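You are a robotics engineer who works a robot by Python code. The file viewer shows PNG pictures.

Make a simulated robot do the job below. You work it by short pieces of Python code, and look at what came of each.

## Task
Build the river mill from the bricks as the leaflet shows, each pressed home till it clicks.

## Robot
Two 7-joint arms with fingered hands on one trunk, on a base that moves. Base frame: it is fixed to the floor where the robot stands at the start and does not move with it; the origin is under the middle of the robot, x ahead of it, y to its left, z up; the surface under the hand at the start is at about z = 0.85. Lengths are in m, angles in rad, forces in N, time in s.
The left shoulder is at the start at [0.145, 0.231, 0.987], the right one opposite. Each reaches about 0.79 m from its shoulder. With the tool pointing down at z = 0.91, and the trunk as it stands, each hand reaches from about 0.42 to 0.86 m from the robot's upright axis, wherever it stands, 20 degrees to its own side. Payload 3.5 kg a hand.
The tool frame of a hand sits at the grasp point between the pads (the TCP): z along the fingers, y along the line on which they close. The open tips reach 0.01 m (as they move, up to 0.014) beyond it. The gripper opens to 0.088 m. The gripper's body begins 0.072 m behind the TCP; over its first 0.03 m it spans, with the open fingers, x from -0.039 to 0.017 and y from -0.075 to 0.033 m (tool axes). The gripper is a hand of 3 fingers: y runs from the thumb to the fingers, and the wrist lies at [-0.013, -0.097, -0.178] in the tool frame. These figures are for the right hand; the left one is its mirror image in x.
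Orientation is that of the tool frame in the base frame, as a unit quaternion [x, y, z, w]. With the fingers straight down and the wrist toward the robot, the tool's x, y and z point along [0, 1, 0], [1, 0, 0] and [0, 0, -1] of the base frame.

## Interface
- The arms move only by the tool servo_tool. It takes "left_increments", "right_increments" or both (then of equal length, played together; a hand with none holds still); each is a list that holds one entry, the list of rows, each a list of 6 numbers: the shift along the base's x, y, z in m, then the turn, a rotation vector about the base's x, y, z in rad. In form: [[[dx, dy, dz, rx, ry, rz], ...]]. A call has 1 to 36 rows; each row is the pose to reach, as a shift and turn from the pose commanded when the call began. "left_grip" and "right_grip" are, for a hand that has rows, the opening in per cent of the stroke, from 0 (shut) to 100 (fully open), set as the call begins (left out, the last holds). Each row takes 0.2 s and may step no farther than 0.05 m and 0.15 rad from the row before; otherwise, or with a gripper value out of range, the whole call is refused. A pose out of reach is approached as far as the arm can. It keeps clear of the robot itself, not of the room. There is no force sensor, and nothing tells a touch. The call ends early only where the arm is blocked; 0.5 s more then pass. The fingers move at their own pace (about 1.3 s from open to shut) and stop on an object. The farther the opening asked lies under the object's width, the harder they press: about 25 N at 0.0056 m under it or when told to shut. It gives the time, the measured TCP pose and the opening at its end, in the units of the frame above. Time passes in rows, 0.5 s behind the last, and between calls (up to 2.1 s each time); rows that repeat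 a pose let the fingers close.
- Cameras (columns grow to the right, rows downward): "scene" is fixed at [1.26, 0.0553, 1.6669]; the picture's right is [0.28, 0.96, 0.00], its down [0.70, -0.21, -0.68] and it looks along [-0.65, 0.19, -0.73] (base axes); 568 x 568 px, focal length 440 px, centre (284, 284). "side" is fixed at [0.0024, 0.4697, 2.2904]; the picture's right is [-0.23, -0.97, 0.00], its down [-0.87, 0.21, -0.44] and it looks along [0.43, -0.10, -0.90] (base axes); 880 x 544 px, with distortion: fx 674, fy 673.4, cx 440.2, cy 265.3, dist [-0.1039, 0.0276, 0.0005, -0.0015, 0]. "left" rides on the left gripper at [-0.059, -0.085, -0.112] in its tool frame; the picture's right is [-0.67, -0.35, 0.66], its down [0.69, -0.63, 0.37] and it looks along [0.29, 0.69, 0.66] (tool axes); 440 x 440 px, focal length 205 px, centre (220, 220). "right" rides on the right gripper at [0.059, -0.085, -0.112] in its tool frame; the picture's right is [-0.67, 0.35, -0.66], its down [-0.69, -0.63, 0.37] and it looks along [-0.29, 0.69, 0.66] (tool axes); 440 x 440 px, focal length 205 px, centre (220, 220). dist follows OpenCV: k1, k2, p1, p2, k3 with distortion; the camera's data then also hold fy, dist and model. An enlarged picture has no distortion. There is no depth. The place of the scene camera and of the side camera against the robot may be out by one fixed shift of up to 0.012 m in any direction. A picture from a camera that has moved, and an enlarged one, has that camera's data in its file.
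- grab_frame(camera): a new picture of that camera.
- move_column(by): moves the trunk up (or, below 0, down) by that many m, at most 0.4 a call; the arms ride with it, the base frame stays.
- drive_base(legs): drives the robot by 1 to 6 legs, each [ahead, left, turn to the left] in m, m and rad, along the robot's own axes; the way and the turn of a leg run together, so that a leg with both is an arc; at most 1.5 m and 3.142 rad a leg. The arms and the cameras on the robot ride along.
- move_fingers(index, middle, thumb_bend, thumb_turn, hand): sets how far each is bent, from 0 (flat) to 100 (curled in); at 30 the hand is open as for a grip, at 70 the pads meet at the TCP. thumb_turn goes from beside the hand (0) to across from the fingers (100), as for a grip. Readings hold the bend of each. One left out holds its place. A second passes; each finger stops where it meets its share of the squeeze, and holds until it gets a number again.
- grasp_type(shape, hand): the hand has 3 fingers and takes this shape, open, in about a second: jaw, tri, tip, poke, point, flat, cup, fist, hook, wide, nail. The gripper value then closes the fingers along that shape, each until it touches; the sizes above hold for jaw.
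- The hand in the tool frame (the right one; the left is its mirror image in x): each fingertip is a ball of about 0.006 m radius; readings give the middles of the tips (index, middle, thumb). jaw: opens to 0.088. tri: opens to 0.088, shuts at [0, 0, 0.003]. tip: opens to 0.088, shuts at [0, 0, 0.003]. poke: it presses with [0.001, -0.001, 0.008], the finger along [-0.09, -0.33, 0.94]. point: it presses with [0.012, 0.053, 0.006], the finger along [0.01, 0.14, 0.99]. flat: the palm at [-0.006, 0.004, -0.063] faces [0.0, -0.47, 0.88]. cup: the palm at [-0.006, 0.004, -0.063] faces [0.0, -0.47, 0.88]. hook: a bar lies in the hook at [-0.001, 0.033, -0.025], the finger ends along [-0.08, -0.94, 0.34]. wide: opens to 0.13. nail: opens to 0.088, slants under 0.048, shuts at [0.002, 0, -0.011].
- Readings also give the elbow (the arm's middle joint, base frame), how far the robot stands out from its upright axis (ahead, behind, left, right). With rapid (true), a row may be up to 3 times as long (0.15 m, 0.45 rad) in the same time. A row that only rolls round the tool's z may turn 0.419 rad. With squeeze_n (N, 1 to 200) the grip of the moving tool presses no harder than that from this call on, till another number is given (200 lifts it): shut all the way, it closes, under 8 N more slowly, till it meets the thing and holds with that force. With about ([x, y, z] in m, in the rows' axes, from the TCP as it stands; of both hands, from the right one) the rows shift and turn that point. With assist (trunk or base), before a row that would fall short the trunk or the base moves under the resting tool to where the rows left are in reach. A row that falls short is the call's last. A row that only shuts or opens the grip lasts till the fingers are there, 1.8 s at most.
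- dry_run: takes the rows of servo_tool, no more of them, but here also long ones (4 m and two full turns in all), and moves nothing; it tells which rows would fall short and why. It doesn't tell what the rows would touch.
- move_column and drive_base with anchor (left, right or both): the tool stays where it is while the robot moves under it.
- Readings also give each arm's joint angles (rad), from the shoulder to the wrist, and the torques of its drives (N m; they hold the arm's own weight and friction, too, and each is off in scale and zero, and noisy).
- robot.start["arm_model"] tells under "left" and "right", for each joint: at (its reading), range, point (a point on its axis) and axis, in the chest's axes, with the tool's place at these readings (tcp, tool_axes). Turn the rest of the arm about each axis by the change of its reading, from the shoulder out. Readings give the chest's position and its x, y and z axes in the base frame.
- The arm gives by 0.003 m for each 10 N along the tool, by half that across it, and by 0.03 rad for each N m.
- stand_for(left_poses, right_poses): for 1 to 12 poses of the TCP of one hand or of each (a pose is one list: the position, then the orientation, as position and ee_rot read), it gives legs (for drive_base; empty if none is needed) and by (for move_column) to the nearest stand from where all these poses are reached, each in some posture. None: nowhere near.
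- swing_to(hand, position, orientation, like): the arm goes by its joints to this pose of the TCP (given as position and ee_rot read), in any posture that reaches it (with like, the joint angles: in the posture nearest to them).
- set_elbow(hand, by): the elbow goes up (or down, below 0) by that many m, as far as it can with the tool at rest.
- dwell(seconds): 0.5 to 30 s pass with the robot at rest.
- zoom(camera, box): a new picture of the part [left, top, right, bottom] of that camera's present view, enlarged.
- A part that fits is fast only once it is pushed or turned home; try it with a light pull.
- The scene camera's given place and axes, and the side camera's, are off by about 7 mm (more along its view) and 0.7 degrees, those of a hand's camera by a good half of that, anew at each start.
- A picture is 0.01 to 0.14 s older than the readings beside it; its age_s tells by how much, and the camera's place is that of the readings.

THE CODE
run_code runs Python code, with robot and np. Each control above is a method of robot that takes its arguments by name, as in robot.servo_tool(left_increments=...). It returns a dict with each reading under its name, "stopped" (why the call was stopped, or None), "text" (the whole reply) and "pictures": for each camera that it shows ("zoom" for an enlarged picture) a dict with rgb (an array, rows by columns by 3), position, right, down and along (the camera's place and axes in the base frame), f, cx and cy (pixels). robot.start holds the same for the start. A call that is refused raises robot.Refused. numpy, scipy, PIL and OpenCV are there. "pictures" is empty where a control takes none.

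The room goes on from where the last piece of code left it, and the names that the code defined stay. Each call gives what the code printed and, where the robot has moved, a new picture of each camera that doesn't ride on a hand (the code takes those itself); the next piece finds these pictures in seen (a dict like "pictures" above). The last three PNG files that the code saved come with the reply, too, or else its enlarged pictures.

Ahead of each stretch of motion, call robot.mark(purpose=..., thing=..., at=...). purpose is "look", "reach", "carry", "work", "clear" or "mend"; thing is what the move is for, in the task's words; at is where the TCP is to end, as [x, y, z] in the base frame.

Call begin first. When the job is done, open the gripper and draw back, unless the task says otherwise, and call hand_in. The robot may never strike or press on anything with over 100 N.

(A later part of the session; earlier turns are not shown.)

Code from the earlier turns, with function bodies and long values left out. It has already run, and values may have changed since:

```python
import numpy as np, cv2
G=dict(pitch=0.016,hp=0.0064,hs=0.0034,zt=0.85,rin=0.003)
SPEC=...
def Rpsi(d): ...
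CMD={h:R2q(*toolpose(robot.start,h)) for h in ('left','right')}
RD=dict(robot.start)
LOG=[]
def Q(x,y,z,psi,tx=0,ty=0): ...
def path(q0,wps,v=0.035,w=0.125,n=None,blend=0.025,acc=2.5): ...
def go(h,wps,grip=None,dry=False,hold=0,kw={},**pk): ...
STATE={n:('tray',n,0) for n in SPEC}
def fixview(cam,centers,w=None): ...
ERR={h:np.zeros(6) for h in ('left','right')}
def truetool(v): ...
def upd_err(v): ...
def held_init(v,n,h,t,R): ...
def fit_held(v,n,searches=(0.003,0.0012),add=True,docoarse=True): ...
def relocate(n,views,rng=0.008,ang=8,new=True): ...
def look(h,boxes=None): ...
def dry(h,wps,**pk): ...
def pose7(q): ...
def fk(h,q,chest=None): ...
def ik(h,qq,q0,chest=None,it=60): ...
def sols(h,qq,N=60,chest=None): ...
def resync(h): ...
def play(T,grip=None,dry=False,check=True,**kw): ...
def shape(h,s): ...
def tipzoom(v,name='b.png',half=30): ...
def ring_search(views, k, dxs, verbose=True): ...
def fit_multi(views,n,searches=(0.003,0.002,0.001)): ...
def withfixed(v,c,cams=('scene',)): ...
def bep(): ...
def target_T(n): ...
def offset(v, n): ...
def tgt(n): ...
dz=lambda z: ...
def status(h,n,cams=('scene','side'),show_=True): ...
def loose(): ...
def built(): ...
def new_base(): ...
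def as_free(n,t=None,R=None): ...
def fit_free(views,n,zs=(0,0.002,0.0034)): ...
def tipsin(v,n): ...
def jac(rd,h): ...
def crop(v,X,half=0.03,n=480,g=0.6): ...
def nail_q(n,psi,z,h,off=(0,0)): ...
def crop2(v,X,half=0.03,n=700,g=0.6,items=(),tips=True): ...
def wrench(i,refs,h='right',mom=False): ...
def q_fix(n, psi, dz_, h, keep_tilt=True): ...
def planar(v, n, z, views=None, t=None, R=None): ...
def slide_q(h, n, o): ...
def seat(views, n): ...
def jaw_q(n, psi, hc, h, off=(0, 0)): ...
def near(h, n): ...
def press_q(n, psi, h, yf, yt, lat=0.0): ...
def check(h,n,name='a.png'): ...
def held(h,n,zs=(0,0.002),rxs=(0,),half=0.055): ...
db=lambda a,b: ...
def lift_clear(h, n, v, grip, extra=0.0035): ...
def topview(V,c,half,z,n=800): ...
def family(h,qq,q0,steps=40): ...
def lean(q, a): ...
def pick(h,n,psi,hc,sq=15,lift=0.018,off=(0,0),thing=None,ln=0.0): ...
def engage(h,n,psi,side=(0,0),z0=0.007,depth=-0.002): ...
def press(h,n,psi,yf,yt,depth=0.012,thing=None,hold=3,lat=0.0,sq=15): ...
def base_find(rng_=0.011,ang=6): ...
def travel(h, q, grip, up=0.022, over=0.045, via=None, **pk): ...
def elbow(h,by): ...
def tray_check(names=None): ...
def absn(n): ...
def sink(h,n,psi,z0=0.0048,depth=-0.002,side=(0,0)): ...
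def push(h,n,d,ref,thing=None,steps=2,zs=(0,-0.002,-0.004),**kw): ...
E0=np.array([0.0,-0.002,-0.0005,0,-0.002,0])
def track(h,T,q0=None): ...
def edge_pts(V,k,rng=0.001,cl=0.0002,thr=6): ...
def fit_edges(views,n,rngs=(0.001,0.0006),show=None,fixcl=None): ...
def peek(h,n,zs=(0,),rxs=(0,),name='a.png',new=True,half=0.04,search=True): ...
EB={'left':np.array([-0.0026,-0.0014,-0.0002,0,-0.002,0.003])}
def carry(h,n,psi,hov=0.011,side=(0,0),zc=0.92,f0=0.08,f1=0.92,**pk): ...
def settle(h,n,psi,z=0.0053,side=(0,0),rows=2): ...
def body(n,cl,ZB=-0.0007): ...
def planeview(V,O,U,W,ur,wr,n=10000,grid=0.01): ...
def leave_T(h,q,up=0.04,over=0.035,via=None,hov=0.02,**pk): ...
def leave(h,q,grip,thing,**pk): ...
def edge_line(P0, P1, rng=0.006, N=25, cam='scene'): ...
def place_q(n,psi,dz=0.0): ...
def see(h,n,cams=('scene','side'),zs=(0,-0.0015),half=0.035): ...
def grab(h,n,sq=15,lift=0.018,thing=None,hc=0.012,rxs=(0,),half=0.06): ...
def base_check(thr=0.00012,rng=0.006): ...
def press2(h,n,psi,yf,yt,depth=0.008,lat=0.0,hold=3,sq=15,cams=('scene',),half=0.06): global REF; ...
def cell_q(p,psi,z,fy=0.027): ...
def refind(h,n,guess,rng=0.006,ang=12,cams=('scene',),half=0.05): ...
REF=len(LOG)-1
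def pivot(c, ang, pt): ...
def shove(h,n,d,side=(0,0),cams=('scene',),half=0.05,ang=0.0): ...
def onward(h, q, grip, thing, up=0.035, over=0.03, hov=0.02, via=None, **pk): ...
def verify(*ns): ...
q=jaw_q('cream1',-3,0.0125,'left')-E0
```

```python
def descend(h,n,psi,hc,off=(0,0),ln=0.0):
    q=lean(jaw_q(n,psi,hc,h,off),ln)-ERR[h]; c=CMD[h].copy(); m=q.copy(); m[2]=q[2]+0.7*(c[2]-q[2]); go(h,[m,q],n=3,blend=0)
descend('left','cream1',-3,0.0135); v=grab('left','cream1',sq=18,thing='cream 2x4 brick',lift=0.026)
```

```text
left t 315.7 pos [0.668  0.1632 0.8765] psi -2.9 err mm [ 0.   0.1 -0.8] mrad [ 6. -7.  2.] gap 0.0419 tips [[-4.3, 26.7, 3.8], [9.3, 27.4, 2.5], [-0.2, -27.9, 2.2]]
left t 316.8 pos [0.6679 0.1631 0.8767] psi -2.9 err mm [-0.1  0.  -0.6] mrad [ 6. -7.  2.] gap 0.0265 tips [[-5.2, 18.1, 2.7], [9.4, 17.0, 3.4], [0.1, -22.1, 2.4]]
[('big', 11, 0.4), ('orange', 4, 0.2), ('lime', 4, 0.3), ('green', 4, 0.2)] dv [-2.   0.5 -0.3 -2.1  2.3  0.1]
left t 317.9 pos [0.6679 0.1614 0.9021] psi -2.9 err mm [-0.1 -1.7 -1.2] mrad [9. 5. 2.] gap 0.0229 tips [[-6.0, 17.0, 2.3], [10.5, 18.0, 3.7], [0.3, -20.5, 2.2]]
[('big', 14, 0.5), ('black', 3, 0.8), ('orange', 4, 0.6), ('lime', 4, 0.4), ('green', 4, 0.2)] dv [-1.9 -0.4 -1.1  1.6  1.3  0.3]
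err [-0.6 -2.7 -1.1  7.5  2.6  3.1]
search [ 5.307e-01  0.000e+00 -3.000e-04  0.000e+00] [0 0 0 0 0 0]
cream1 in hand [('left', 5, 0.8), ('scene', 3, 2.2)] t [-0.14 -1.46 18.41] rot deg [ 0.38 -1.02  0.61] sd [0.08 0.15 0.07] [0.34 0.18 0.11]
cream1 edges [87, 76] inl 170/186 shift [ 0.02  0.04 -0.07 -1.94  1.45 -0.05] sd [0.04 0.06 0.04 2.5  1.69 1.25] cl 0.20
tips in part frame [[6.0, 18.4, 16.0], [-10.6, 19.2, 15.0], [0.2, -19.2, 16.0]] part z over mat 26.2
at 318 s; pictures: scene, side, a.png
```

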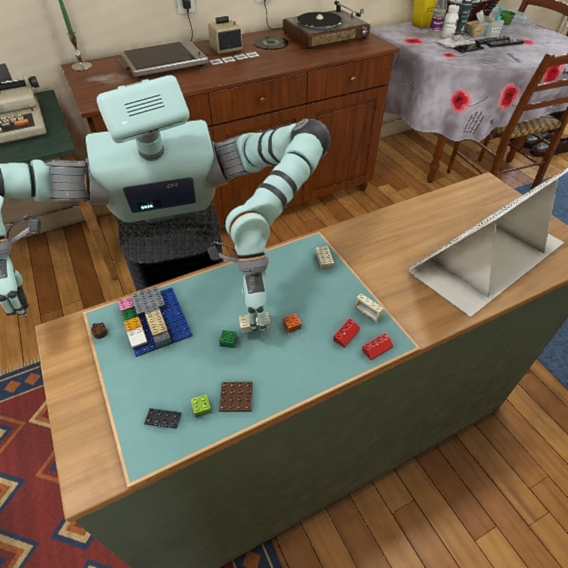

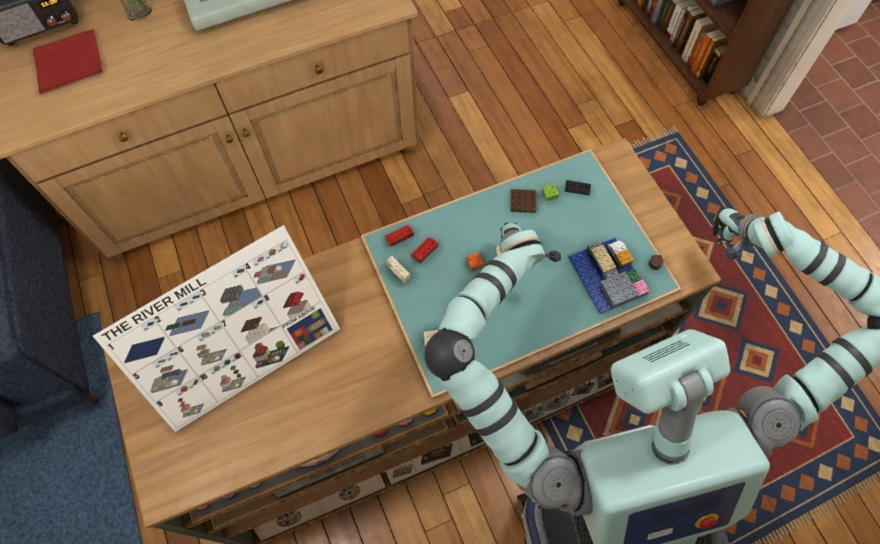

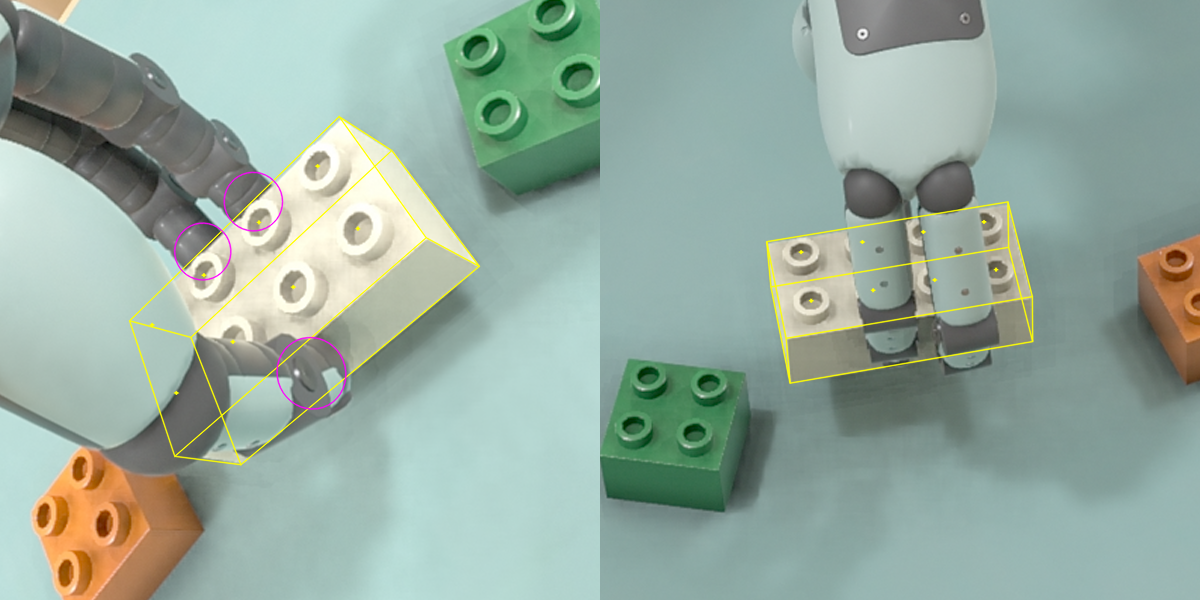

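```python
EB['left']=np.array([-0.0018,-0.0012,-0.001,-0.002,-0.004,0.003])
def carry(h,n,psi,hov=0.011,side=(0,0),zc=None,f0=0.08,app=(0,0.03),half=0.055,E=None,**pk):
    q=place_q(n,psi,hov)-(EB[h] if E is None else E)+db(*side); c=CMD[h].copy(); zc=max(zc or 0,q[2]+0.008,c[2]+0.004)
    a_=c+(q-c)*f0; a_[2]=c[2]+min(zc-c[2],0.035); b_=q+db(*app); b_[2]=zc
    T=path(c,[a_,b_,q+dz(0.005),q],blend=0.015,**pk); tr=track(h,T); print('rows',len(T),'elbow min %.2f'%min(e[2] for _,e,m,j in tr),'margin %.2f'%min(m for _,e,m,j in tr))
    play({h:T}); print(RD[h+'_elbow']); base_check(); return held(h,n,half=half)
v,o=carry('left','cream1',-80)
```

```text
rows 15 elbow min 1.10 margin 0.49
left t 321.5 pos [ 0.5243 -0.0457  0.912 ] psi -79.7 err mm [ 2.4 -1.3 -1.7] mrad [-3. -4.  3.] gap 0.0236 tips [[-6.0, 17.0, 2.3], [8.9, 17.5, 3.1], [0.3, -20.5, 2.2]]
[0.4124, 0.3067, 1.1061]
base moved mm [-0.01  0.  ] deg -0.01 n 63 res 0.3 same
[('base', 24, 0.4), ('gray1', 2, 1.2), ('pink', 4, 0.4), ('arch', 2, 0.7), ('tan', 3, 0.7)] dv [-0.6  0.9  0.4 -0.1  1.   2.7]
err [ 0.1 -0.8 -1.  -2.  -5.2  3.5]
search [ 9.791e-01  6.000e-04 -3.000e-04  0.000e+00] [0 0 0 0 0 0]
cream1 in hand [('left', 5, 1.0), ('scene', 6, 0.6)] t [-0.21 -1.53 18.45] rot deg [0.26 0.18 0.75] sd [0.09 0.11 0.04] [0.27 0.17 0.1 ]
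cream1 edges [86, 78] inl 180/193 shift [ 0.02  0.09 -0.02 -3.8   0.22 -0.86] sd [0.04 0.05 0.04 2.33 1.73 1.2 ] cl 0.20
tips in part frame [[5.5, 18.5, 16.2], [-9.4, 18.8, 15.4], [-0.2, -19.1, 16.2]] part z over mat 36.6
cream1 off home: mm [ 1.89  0.09 10.95] yaw -0.05 lean deg [-1.2   0.24]
at 322 s; pictures: scene, side, a.png
```

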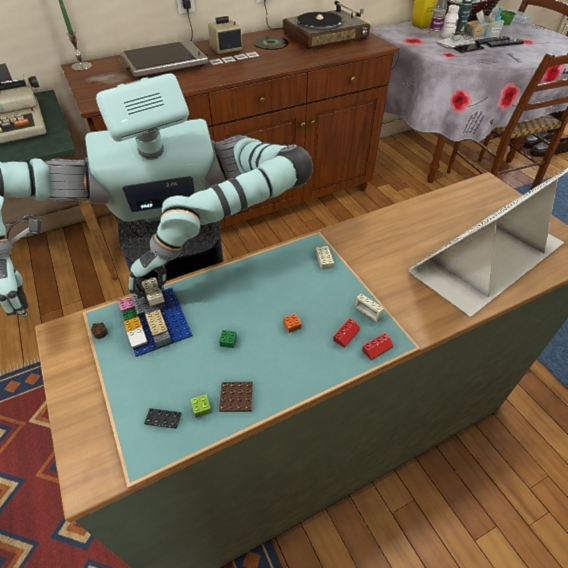

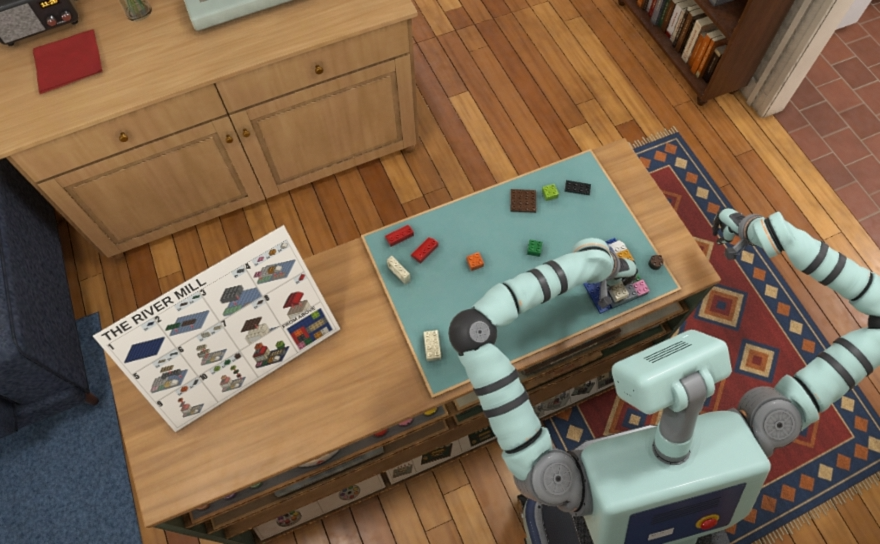

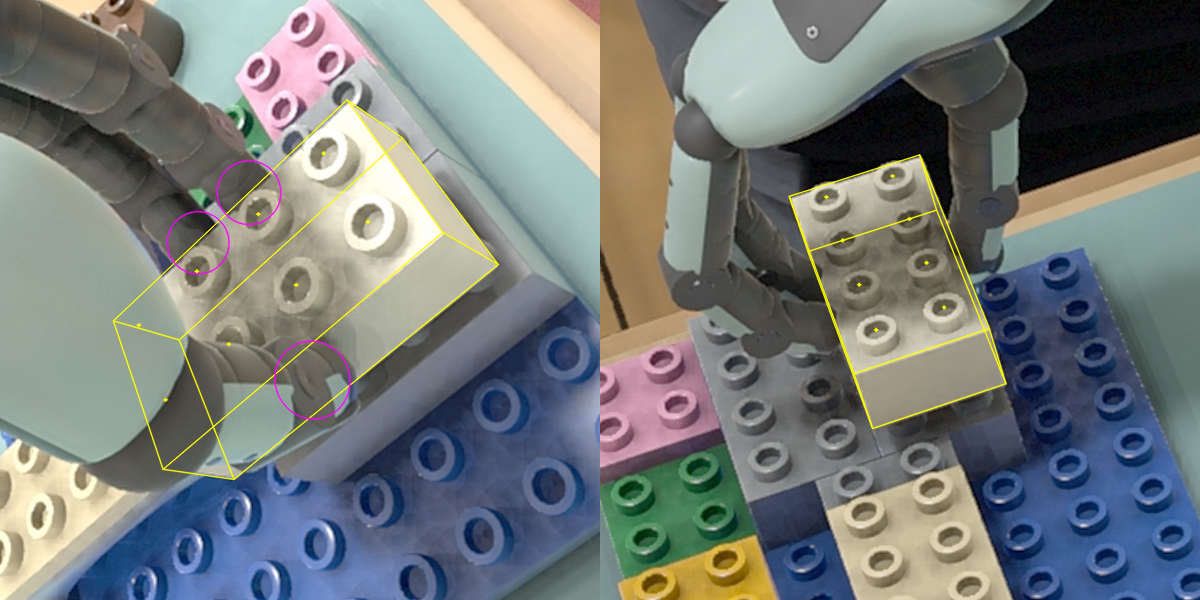

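```python
v,o=settle('left','cream1',-80,z=0.0055)
if np.hypot(*o[0][:2])<0.0011 and abs(o[1])<0.6:
    REF=len(LOG)-1; v,o=sink('left','cream1',-80,depth=-0.0015)
```

```text
left t 322.3 pos [ 0.5212 -0.0465  0.9078] psi -79.8 err mm [ 0.7 -1.7 -0.4] mrad [-1. -7.  0.] gap 0.0236 tips [[-6.0, 17.0, 2.3], [8.9, 17.5, 3.1], [0.3, -20.5, 2.2]]
[('base', 24, 0.4), ('gray1', 2, 0.4), ('pink', 4, 0.4), ('arch', 2, 0.5), ('tan', 5, 1.0)] dv [-1.   0.6 -0.6 -0.3  0.9  0.9]
err [-0.8 -0.3 -0.6 -0.  -7.7  2.7]
search [1.1311 0.     0.     0.    ] [0 0 0 0 0 0]
cream1 in hand [('left', 5, 0.6), ('scene', 6, 0.6)] t [-0.15 -1.55 18.45] rot deg [0.39 0.31 0.79] sd [0.09 0.11 0.04] [0.27 0.17 0.1 ]
cream1 edges [87, 79] inl 178/195 shift [-0.    0.13 -0.01 -4.83 -0.67 -1.34] sd [0.04 0.05 0.04 2.29 1.74 1.22] cl 0.20
tips in part frame [[5.6, 18.4, 16.2], [-9.3, 18.7, 15.4], [-0.2, -19.1, 16.2]] part z over mat 31.5
cream1 off home: mm [-0.71  0.63  5.82] yaw -0.06 lean deg [-0.24 -0.16]
left t 323.4 pos [ 0.5216 -0.0471  0.9052] psi -79.7 err mm [ 0.2 -1.9  4.3] mrad [-2. -5.  1.] gap 0.0243 tips [[-6.0, 17.0, 2.3], [8.9, 17.5, 3.1], [0.3, -20.5, 2.2]]
force [  1.2  -0.6 -12. ]
base moved mm [-0.17 -0.04] deg 0.02 n 58 res 0.2 NEW
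[('base', 23, 0.4), ('gray1', 1, 0.3), ('pink', 4, 0.5), ('arch', 2, 0.7), ('tan', 5, 1.0)] dv [-0.7 -0.  -1.1  1.4  1.2  0. ]
err [-1.2 -0.4  3.3 -1.  -5.3  3.2]
search [7.223e-01 6.000e-04 0.000e+00 0.000e+00] [0 0 0 0 0 0]
cream1 in hand [('left', 5, 0.8), ('scene', 6, 0.4)] t [ 1.000e-02 -1.410e+00  1.758e+01] rot deg [0.12 0.45 0.72] sd [0.09 0.11 0.04] [0.27 0.17 0.1 ]
cream1 edges [81, 82] inl 181/192 shift [ 0.05  0.09 -0.01 -2.82  1.07 -1.41] sd [0.04 0.05 0.04 2.28 1.72 1.2 ] cl 0.20
tips in part frame [[5.7, 18.4, 15.3], [-9.2, 18.7, 14.4], [-0.1, -19.2, 15.3]] part z over mat 28.9
cream1 off home: mm [-0.07 -0.11  3.27] yaw 0.08 lean deg [-0.1   0.18]
at 323 s; pictures: scene, side, a.png
```

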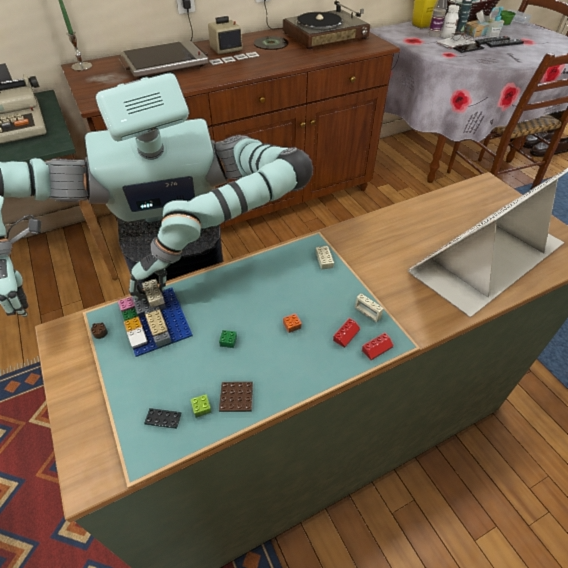

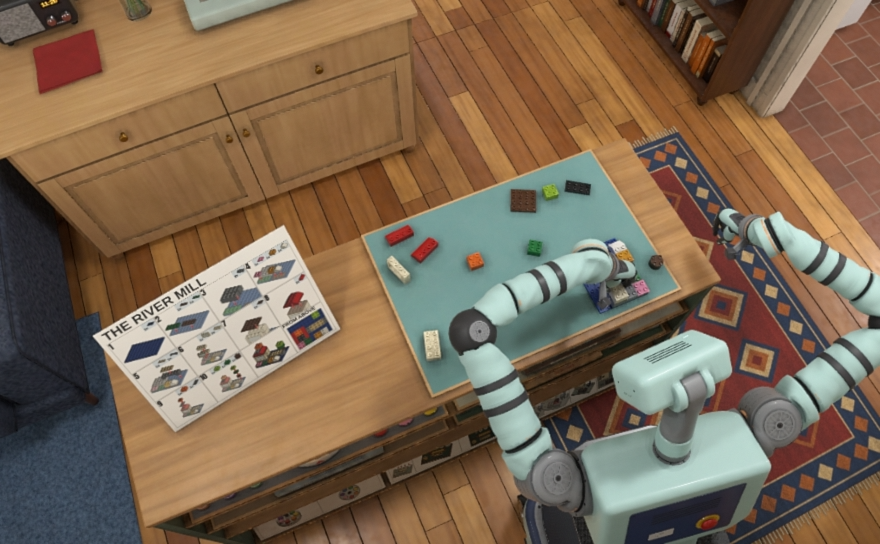

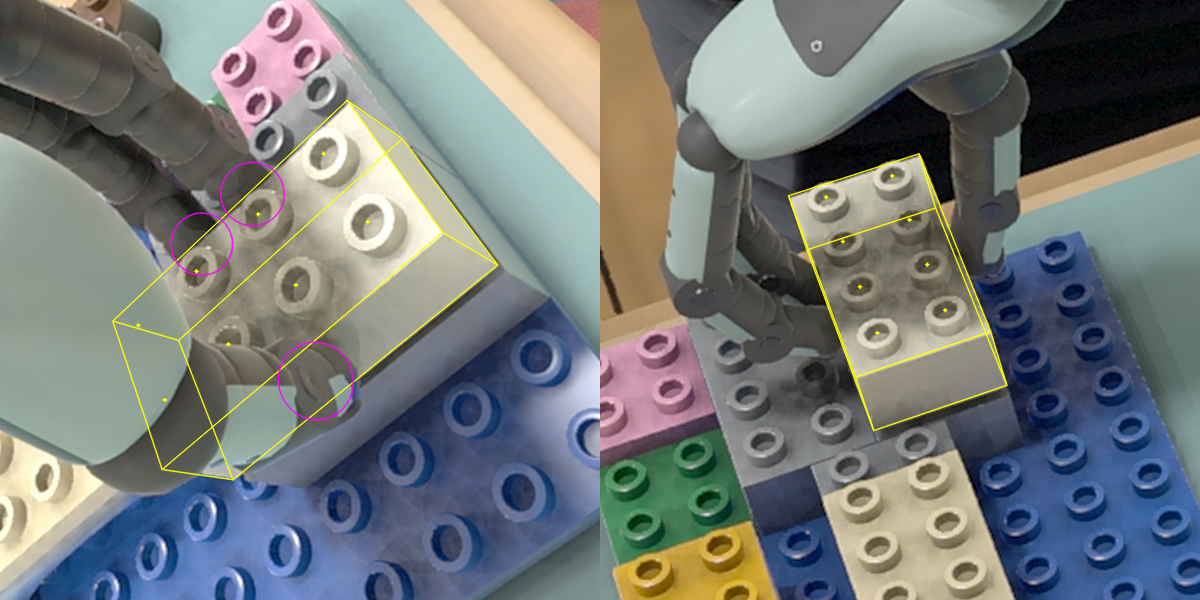

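```python
v,o=push('left','cream1',0.008,REF,'cream 2x4 brick')
```

```text
left t 324.1 pos [ 0.5217 -0.0474  0.9   ] psi -79.6 err mm [ 0.3 -2.2  7.1] mrad [-2. -7.  3.] gap 0.0249 tips [[-6.0, 16.0, 3.0], [9.0, 17.0, 1.9], [-0.4, -21.8, 1.7]]
force [ -0.4  -3.7 -21.9]
base moved mm [-0.01 -0.  ] deg 0.00 n 57 res 0.2 same
[('base', 24, 0.4), ('gray1', 1, 0.9), ('pink', 4, 0.5), ('arch', 2, 0.8), ('tan', 5, 0.9)] dv [-1.4  0.2 -0.2 -0.1 -0.9  1.2]
err [-1.5 -1.4  6.1 -4.1 -6.1  5. ]
search [ 8.311e-01  0.000e+00 -6.000e-04  0.000e+00] [ 0.     0.    -0.004  0.     0.     0.   ]
cream1 in hand [('left', 5, 0.4), ('scene', 6, 0.7)] t [ 0.51 -2.37 12.88] rot deg [0.87 0.65 0.86] sd [0.09 0.11 0.04] [0.26 0.17 0.1 ]
cream1 edges [78, 83] inl 175/190 shift [ 0.04  0.11 -0.02 -4.15  1.33 -1.53] sd [0.04 0.05 0.04 2.31 1.7  1.18] cl 0.20
tips in part frame [[6.2, 18.2, 10.2], [-8.9, 19.0, 11.1], [1.2, -19.7, 10.9]] part z over mat 28.5
cream1 off home: mm [-0.07 -0.13  2.81] yaw 0.05 lean deg [-0.32 -0.31]
at 324 s; pictures: scene, side, a.png
```

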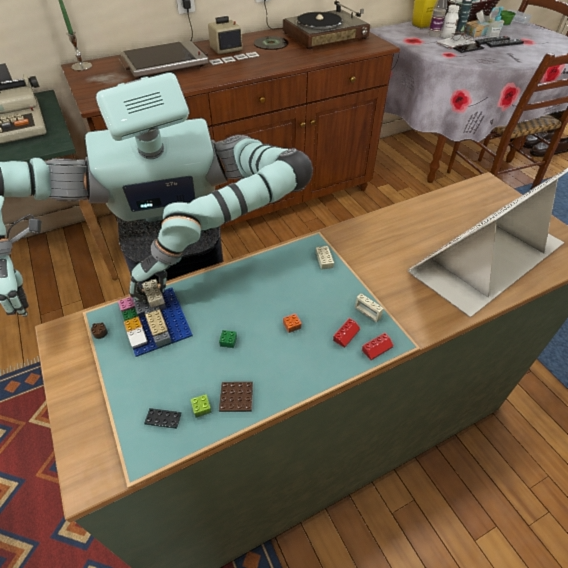

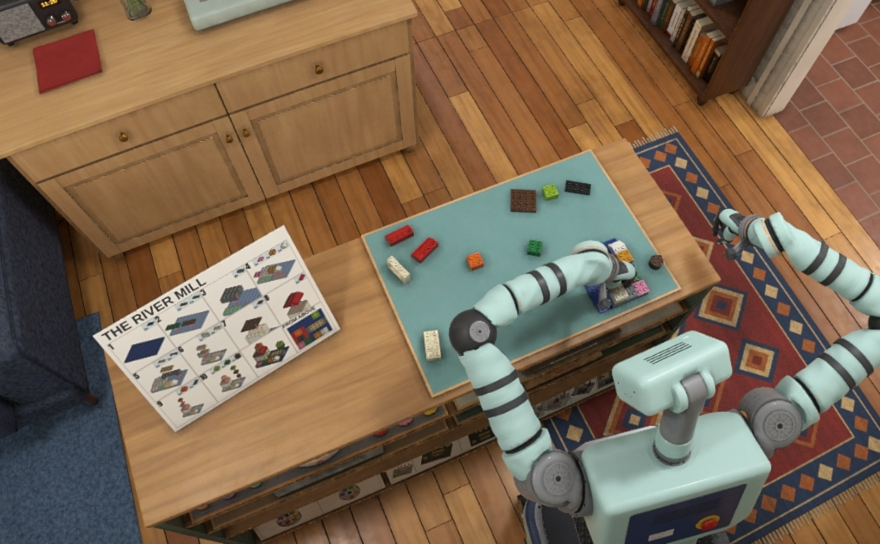

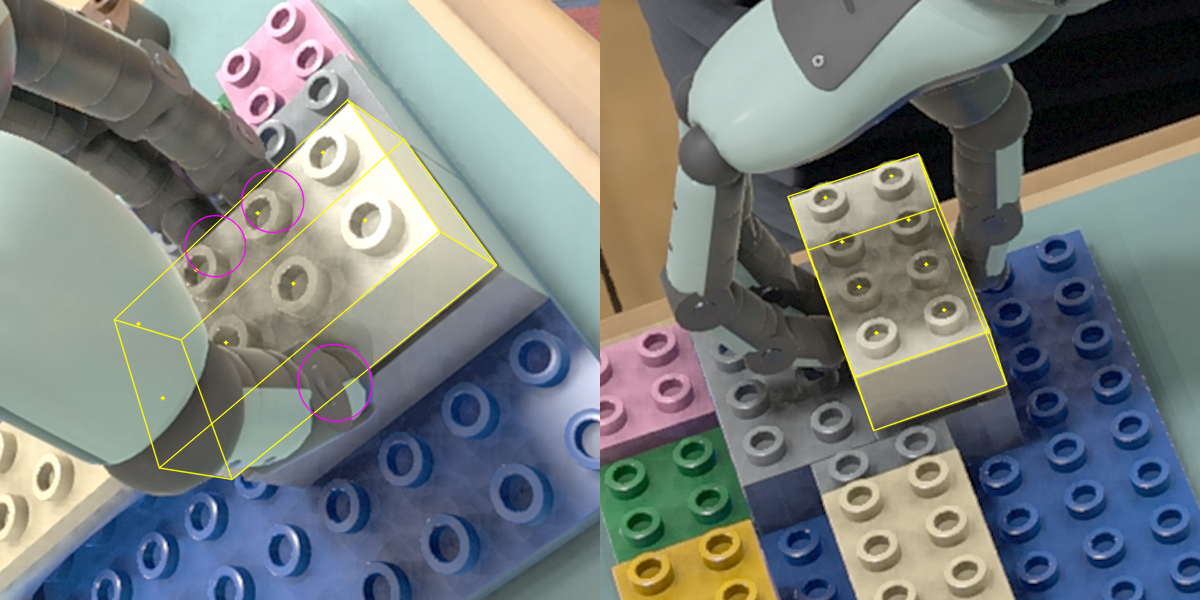

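```python
def finger_q(n,psi,h,fy,off=(0,0),zc=0.0052):
    # pose at which the two fingertips sit in the saddles at the part's middle (part at home)
    t,R=target_T(n); yaw=np.degrees(np.arctan2(R[1,0],R[0,0])); ps=yaw+90*np.round((psi-yaw)/90); top=t+[0,0,SPEC[n][2]*G['hp']+G['hs']]+db(*off)[:3]
    return Q(*(top+[0,0,zc+0.0035]-Rpsi(ps)@[0.0021 if h=='left' else -0.0021,fy+0.0008,0]),ps)
ER=np.array([-0.0008,-0.0005,-0.0007,0,-0.006,0.003]); qp=finger_q('cream1',-80,'left',0.0325)-ER; c=CMD['left'].copy(); print(qp.round(4),c.round(4))
robot.mark(purpose='work',thing='cream 2x4 brick',at=[float(x) for x in (qp+dz(-0.005))[:3]])
m=qp+dz(0.009); w=c+db(0,0.002); w[2]=m[2]
play({'left':np.array([c+dz(0.001),c+dz(0.007),c+dz(0.02),w,w+(m-w)*0.5,m])},{'left':60})
base_check(); t,R=target_T('cream1'); as_free('cream1',t+[0,0,0.0028],R); v,o=see('left','cream1',cams=('scene',),zs=(0,),half=0.05); upd_err(v)
```

```text
[ 0.5132 -0.0114  0.9154  0.      0.006  -1.4065] [ 0.5214 -0.0452  0.8929 -0.0042  0.0081 -1.3915]
left t 325.8 pos [ 0.5125 -0.0121  0.9243] psi -80.4 err mm [-0.7 -0.7 -0.1] mrad [ 0. -6.  4.] gap 0.0515 tips [[-5.0, 32.3, 4.2], [9.1, 31.5, 2.9], [-0.1, -32.8, 2.5]]
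base moved mm [0.18 0.48] deg -0.22 n 66 res 0.2 NEW
[('base', 12, 0.4), ('gray1', 2, 0.3), ('pink', 4, 0.5), ('arch', 1, 0.3), ('round', 1, 0.6)] dv [-1.5  0.7 -0.9 -0.6  1.9  0.2]
err [-0.9 -0.2 -1.4 -0.1 -7.   4. ]
score 0.84 [('left', 4, 0.7), ('scene', 4, 0.8)]
cream1 edges [93, 77] inl 183/193 shift [ 0.11 -0.2   0.06 -6.95 -3.94  0.37] sd [0.05 0.05 0.05 2.41 1.93 1.46] cl 0.20
cream1 off home: mm [-0.04 -0.18  2.85] yaw 0.08 lean deg [-0.33 -0.26]
tips in part frame [[-7.2, 1.0, 32.7], [6.9, 1.8, 33.9], [-2.5, 66.1, 34.0]] part z over mat 28.5
at 326 s; pictures: scene, side, a.png
```

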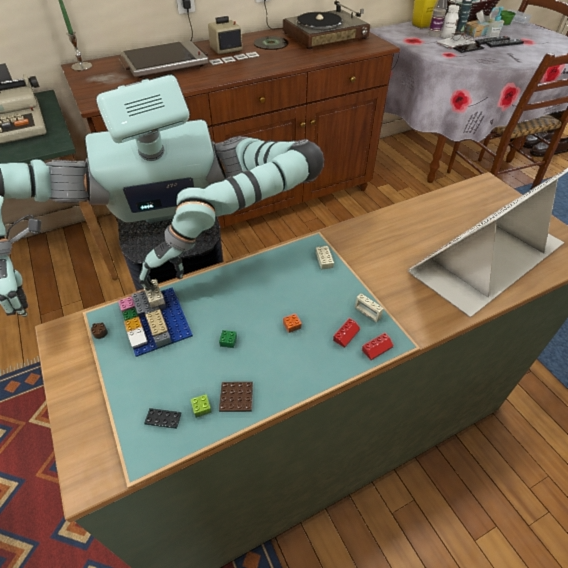

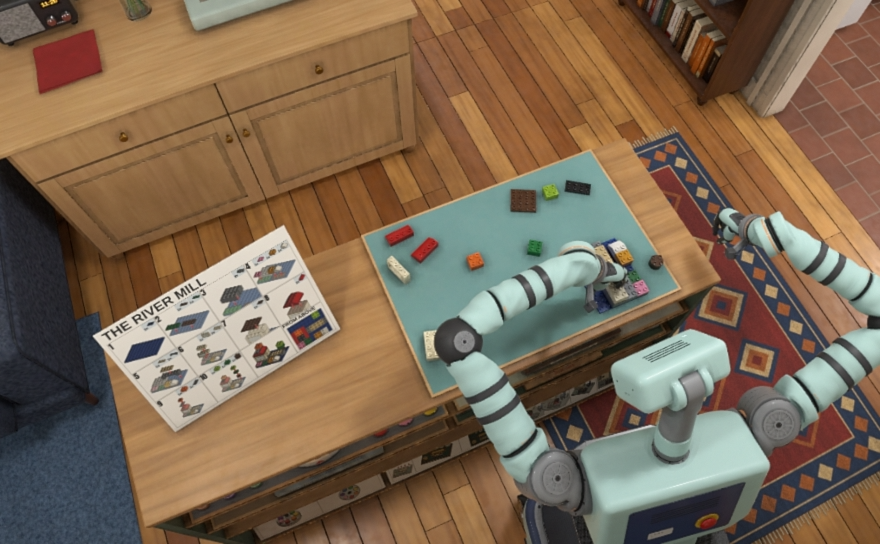

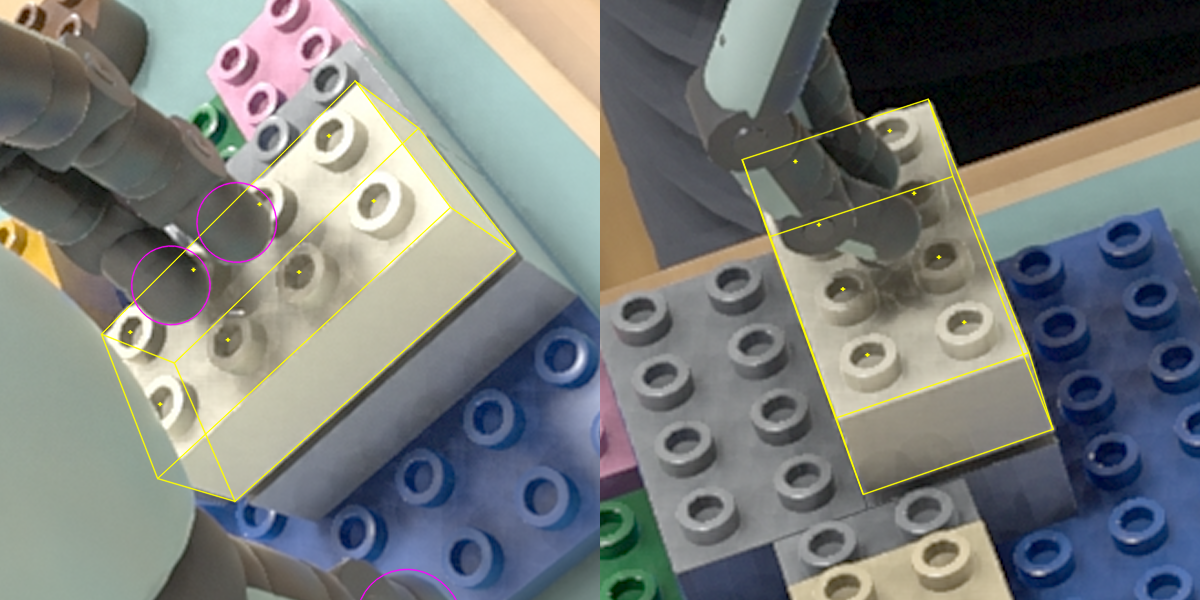

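```python
REF=len(LOG)-1; c=CMD['left'].copy(); q=c+db(0.0003,-0.0008)
play({'left':np.array([q+dz(-0.004),q+dz(-0.009),q+dz(-0.014),q+dz(-0.0185)])}); print('force',wrench(len(LOG)-1,[REF],'left')[0])
base_check(); t,R=target_T('cream1'); as_free('cream1',t,R); v,o=see('left','cream1',cams=('scene',),zs=(0,0.001,0.002,0.003),half=0.05)
```

```text
left t 326.8 pos [ 0.5126 -0.015   0.914 ] psi -80.2 err mm [-1.  -2.9  8.1] mrad [-22. -12.   6.] gap 0.0515 tips [[-5.5, 31.9, 3.0], [8.7, 32.1, 2.1], [-0.1, -32.8, 2.5]]
force [  0.6  -0.6 -25.7]
base moved mm [ 0.01 -0.01] deg -0.00 n 66 res 0.2 same
[('base', 15, 0.3), ('gray1', 2, 0.6), ('pink', 4, 0.4), ('arch', 2, 0.6), ('tan', 1, 0.9), ('round', 1, 0.9)] dv [-1.7  0.  -0.8  0.1  1.9  2.5]
err [ -2.   -1.7   7.3 -18.6 -14.    5.3]
score 0.41 [('left', 1, 0.0), ('scene', 2, 0.1)]
cream1 edges [83, 66] inl 149/162 shift [ -0.85   0.56   0.18  14.13  19.79 -13.63] sd [0.05 0.06 0.06 2.78 1.89 1.78] cl 0.20
cream1 off home: mm [ 0.06 -0.12  1.77] yaw 0.15 lean deg [-1.2  -4.65]
tips in part frame [[-8.4, 1.1, 25.8], [5.8, 1.0, 26.5], [-3.3, 65.5, 19.7]] part z over mat 27.4
at 327 s; pictures: scene, side, a.png
```

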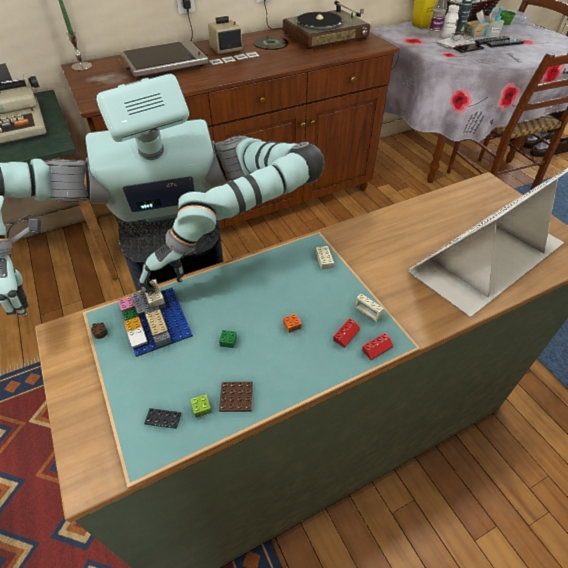

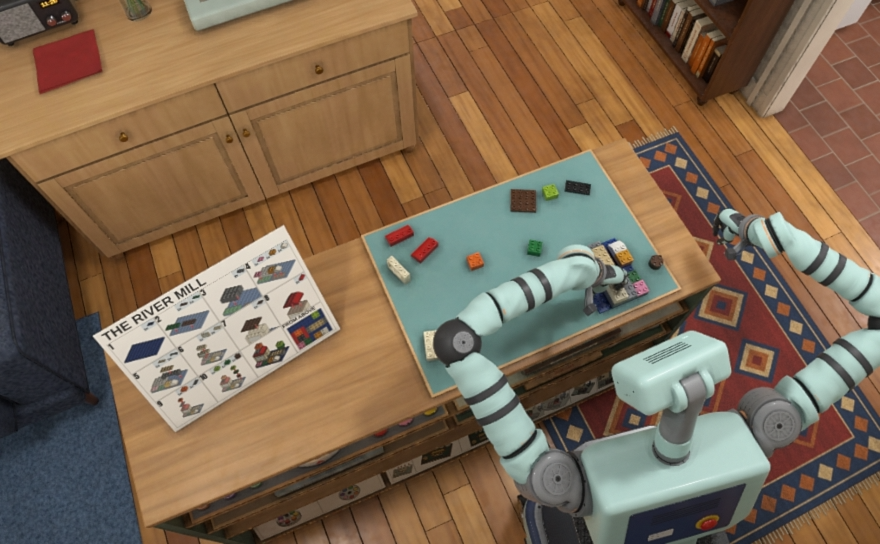

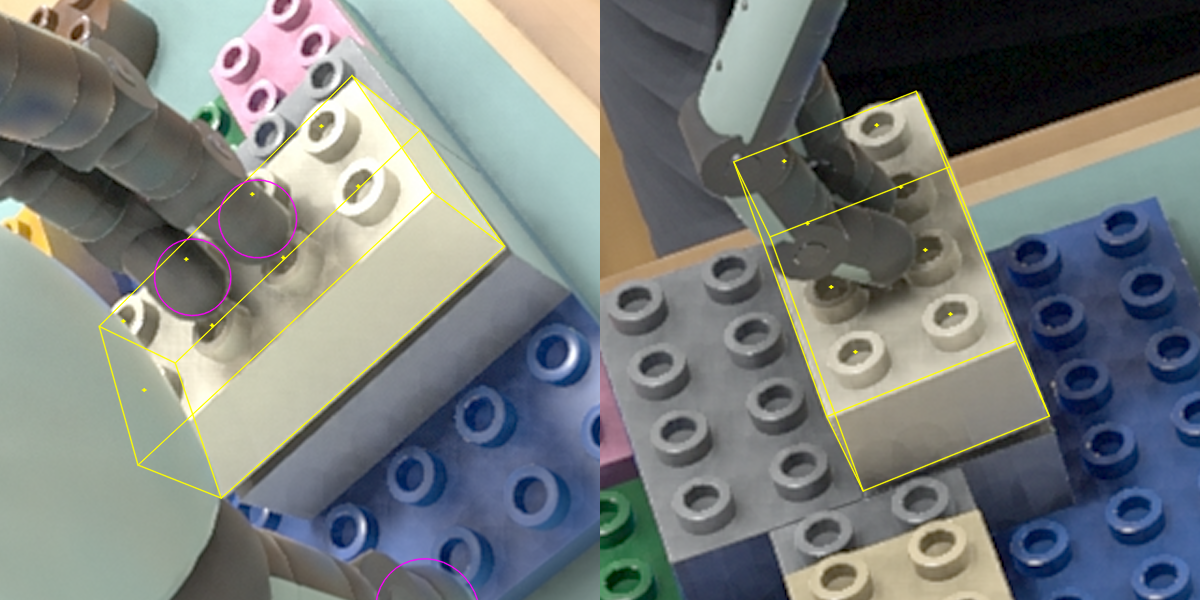

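```python
v,o=shove('left','cream1',0.0025,side=(0.0012,0.0035))
```

```text
left t 327.7 pos [ 0.5131 -0.01    0.9118] psi -80.4 err mm [-1.1 -1.6  8.4] mrad [-27. -16.   4.] gap 0.0528 tips [[-4.5, 33.0, 3.2], [9.1, 33.3, 3.4], [0.4, -34.6, 2.8]]
force [ -2.4   0.1 -28.1]
base moved mm [ 0.01 -0.01] deg 0.00 n 66 res 0.3 same
[('base', 14, 0.3), ('gray1', 2, 0.4), ('pink', 4, 0.5), ('arch', 1, 1.1), ('round', 2, 0.8)] dv [-2.   0.5 -0.4  0.6  0.4 -0. ]
err [ -2.3  -1.8   8.3 -27.3 -16.9   3.4]
score 0.64 [('left', 2, 0.0), ('scene', 2, 0.0)]
cream1 edges [86, 80] inl 168/183 shift [ 0.23 -0.16 -0.02 -1.65 -6.24  4.02] sd [0.05 0.06 0.05 2.75 1.85 1.7 ] cl 0.20
cream1 off home: mm [ 0.12 -0.18  0.25] yaw 0.21 lean deg [-0.2  -1.17]
tips in part frame [[-7.1, 1.9, 25.8], [6.5, 1.6, 25.6], [-2.2, 69.5, 22.8]] part z over mat 25.9
at 328 s; pictures: scene, side, a.png
```

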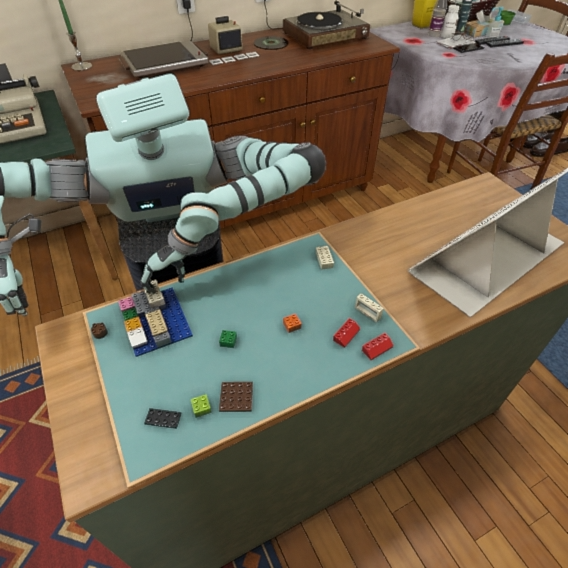

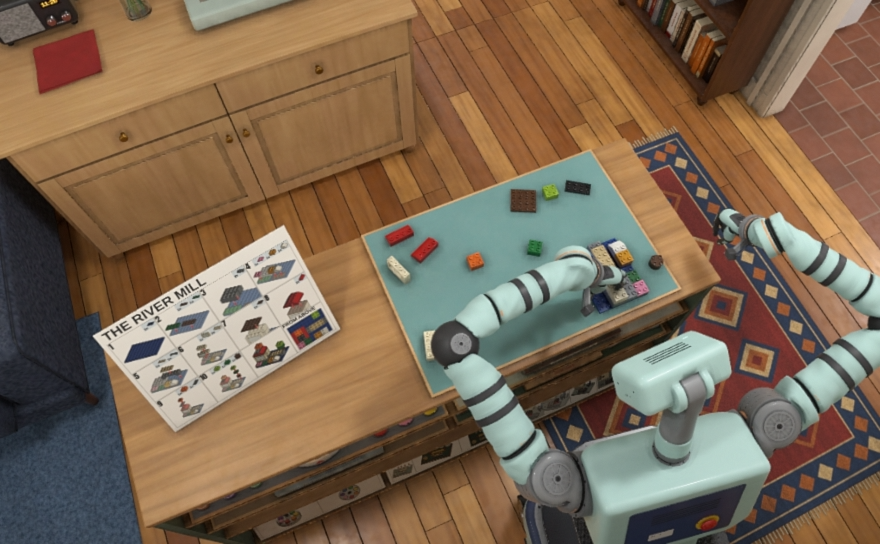

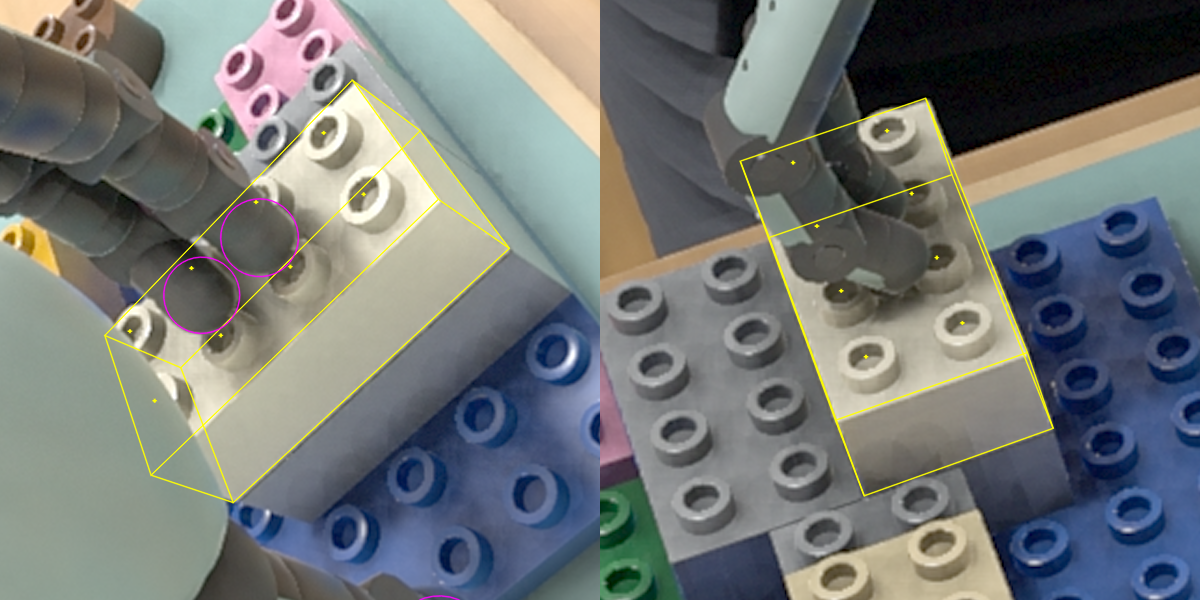

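```python
v,o=shove('left','cream1',0.002,side=(0.0,0.0015))
```

```text
left t 328.3 pos [ 0.5131 -0.0097  0.9118] psi -80.5 err mm [-0.9 -2.7 10.4] mrad [-29. -16.   2.] gap 0.0543 tips [[-5.0, 33.2, 4.0], [9.1, 33.3, 3.4], [0.4, -34.6, 2.8]]
force [ -1.9   1.2 -31.5]
base moved mm [ 0.02 -0.02] deg 0.00 n 65 res 0.2 same
[('base', 15, 0.3), ('gray1', 2, 0.6), ('pink', 4, 0.3), ('arch', 1, 1.3), ('round', 3, 1.3)] dv [-2.   0.5 -0.2  1.3  0.7 -0.2]
err [ -2.   -3.   10.4 -28.9 -15.9   3.4]
score 0.74 [('left', 2, 0.0), ('scene', 2, 0.2)]
cream1 edges [91, 78] inl 170/184 shift [ 0.05 -0.06  0.09  0.15 -1.23  0.82] sd [0.05 0.07 0.06 2.97 2.16 1.73] cl 0.20
cream1 off home: mm [ 0.1  -0.24 -0.01] yaw 0.22 lean deg [-0.14 -0.11]
tips in part frame [[-7.5, 1.5, 25.4], [6.6, 1.5, 26.0], [-2.1, 69.4, 24.4]] part z over mat 25.6
at 328 s; pictures: scene, side, a.png
```

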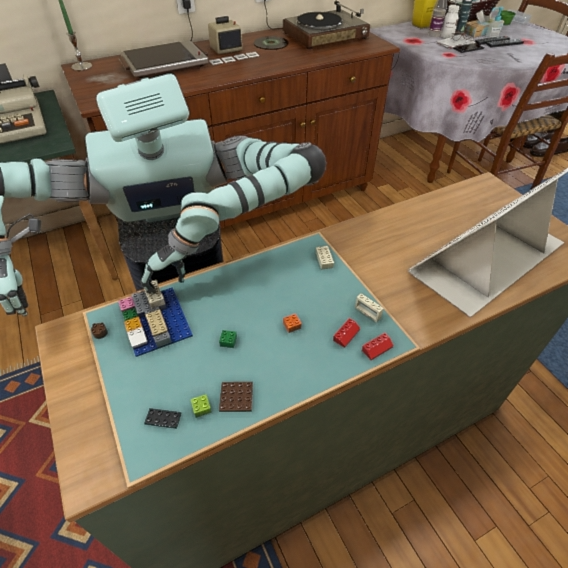

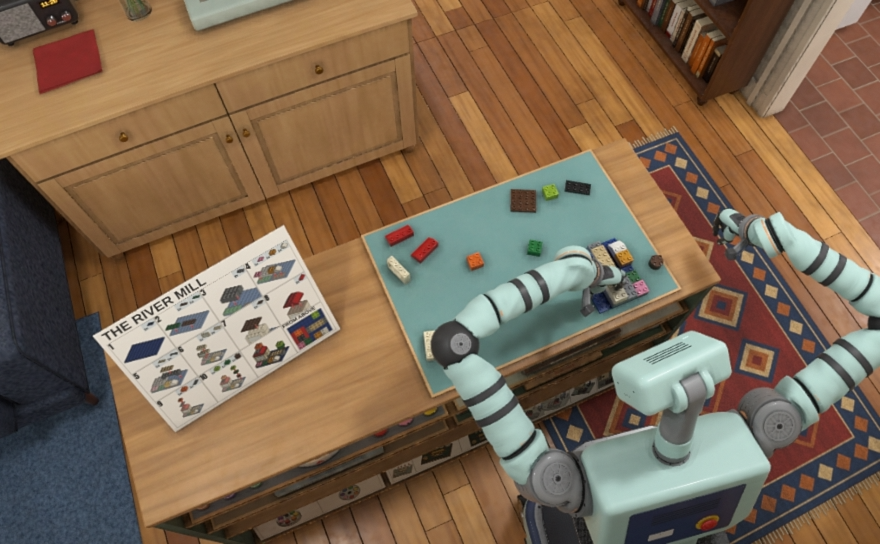

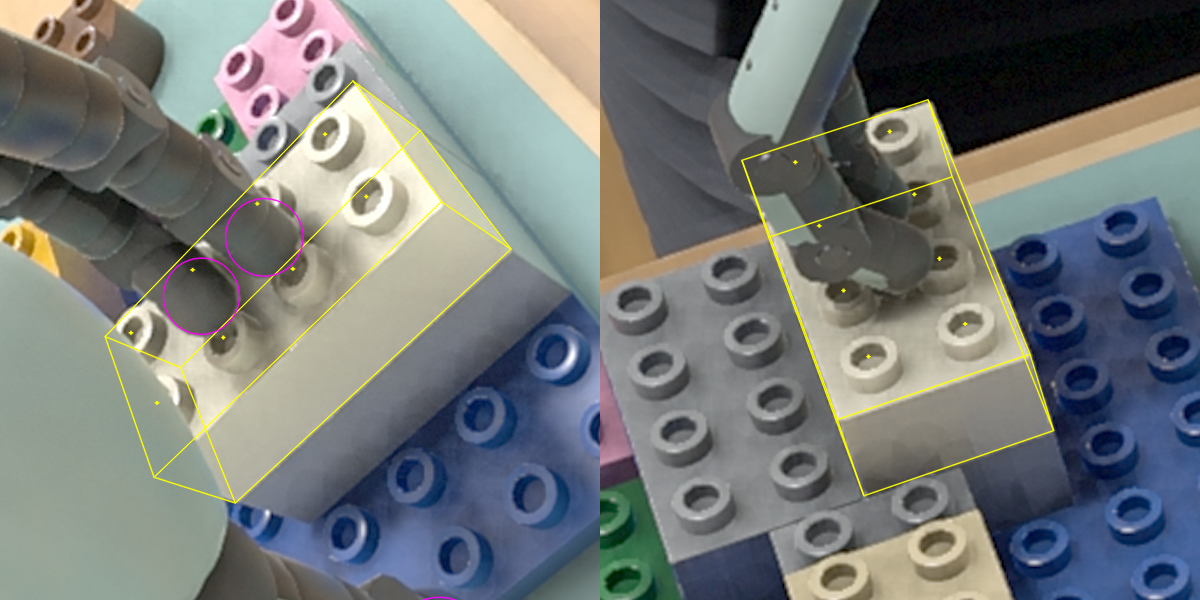

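```python
STATE['cream1']=('on','cream1',bep()); c=CMD['left'].copy()
for ps in (-96,84):
    q=jaw_q('cream2',ps,0.0125,'left')-E0; w=[c+dz(0.03),q+dz(0.05),q+dz(0.02),q]; T=path(c,w,n=30); tr=track('left',T)
    print(ps,dry('left',w,n=30),[(e.round(2).tolist(),round(float(m),2),int(j)) for _,e,m,j in tr[::5]+tr[-1:]],tr[-1][0].round(2))
```

```text
-96 row 22, 23, 24, 25, 26, 27, 28, 29, 30 (row 22: joint 5 at its end (1 is at the shoulder); short by 0.018 m and 0.017 rad; another posture of the arm reaches the last pose; with assist the robot looks for a place from which the rows are in reach) [([0.4, 0.35, 1.1], 0.54, 5), ([0.37, 0.4, 1.1], 0.39, 5), ([0.33, 0.45, 1.08], 0.22, 5), ([0.28, 0.48, 1.07], 0.05, 5), ([0.25, 0.5, 1.07], -0.12, 5), ([0.23, 0.51, 1.07], -0.25, 5), ([0.23, 0.51, 1.06], -0.18, 5)] [ 1.85  1.79 -1.48  1.58  3.05 -1.79 -0.97]
84 ok [([0.4, 0.35, 1.1], 0.52, 5), ([0.34, 0.4, 1.14], 0.47, 4), ([0.29, 0.44, 1.15], 0.27, 4), ([0.26, 0.45, 1.15], 0.2, 4), ([0.25, 0.46, 1.15], 0.1, 1), ([0.24, 0.46, 1.16], 0.01, 1), ([0.26, 0.46, 1.14], 0.04, 7)] [ 2.84  1.53 -2.49  2.09  2.14 -1.99  2.96]
at 328 s; pictures: scene, side
```

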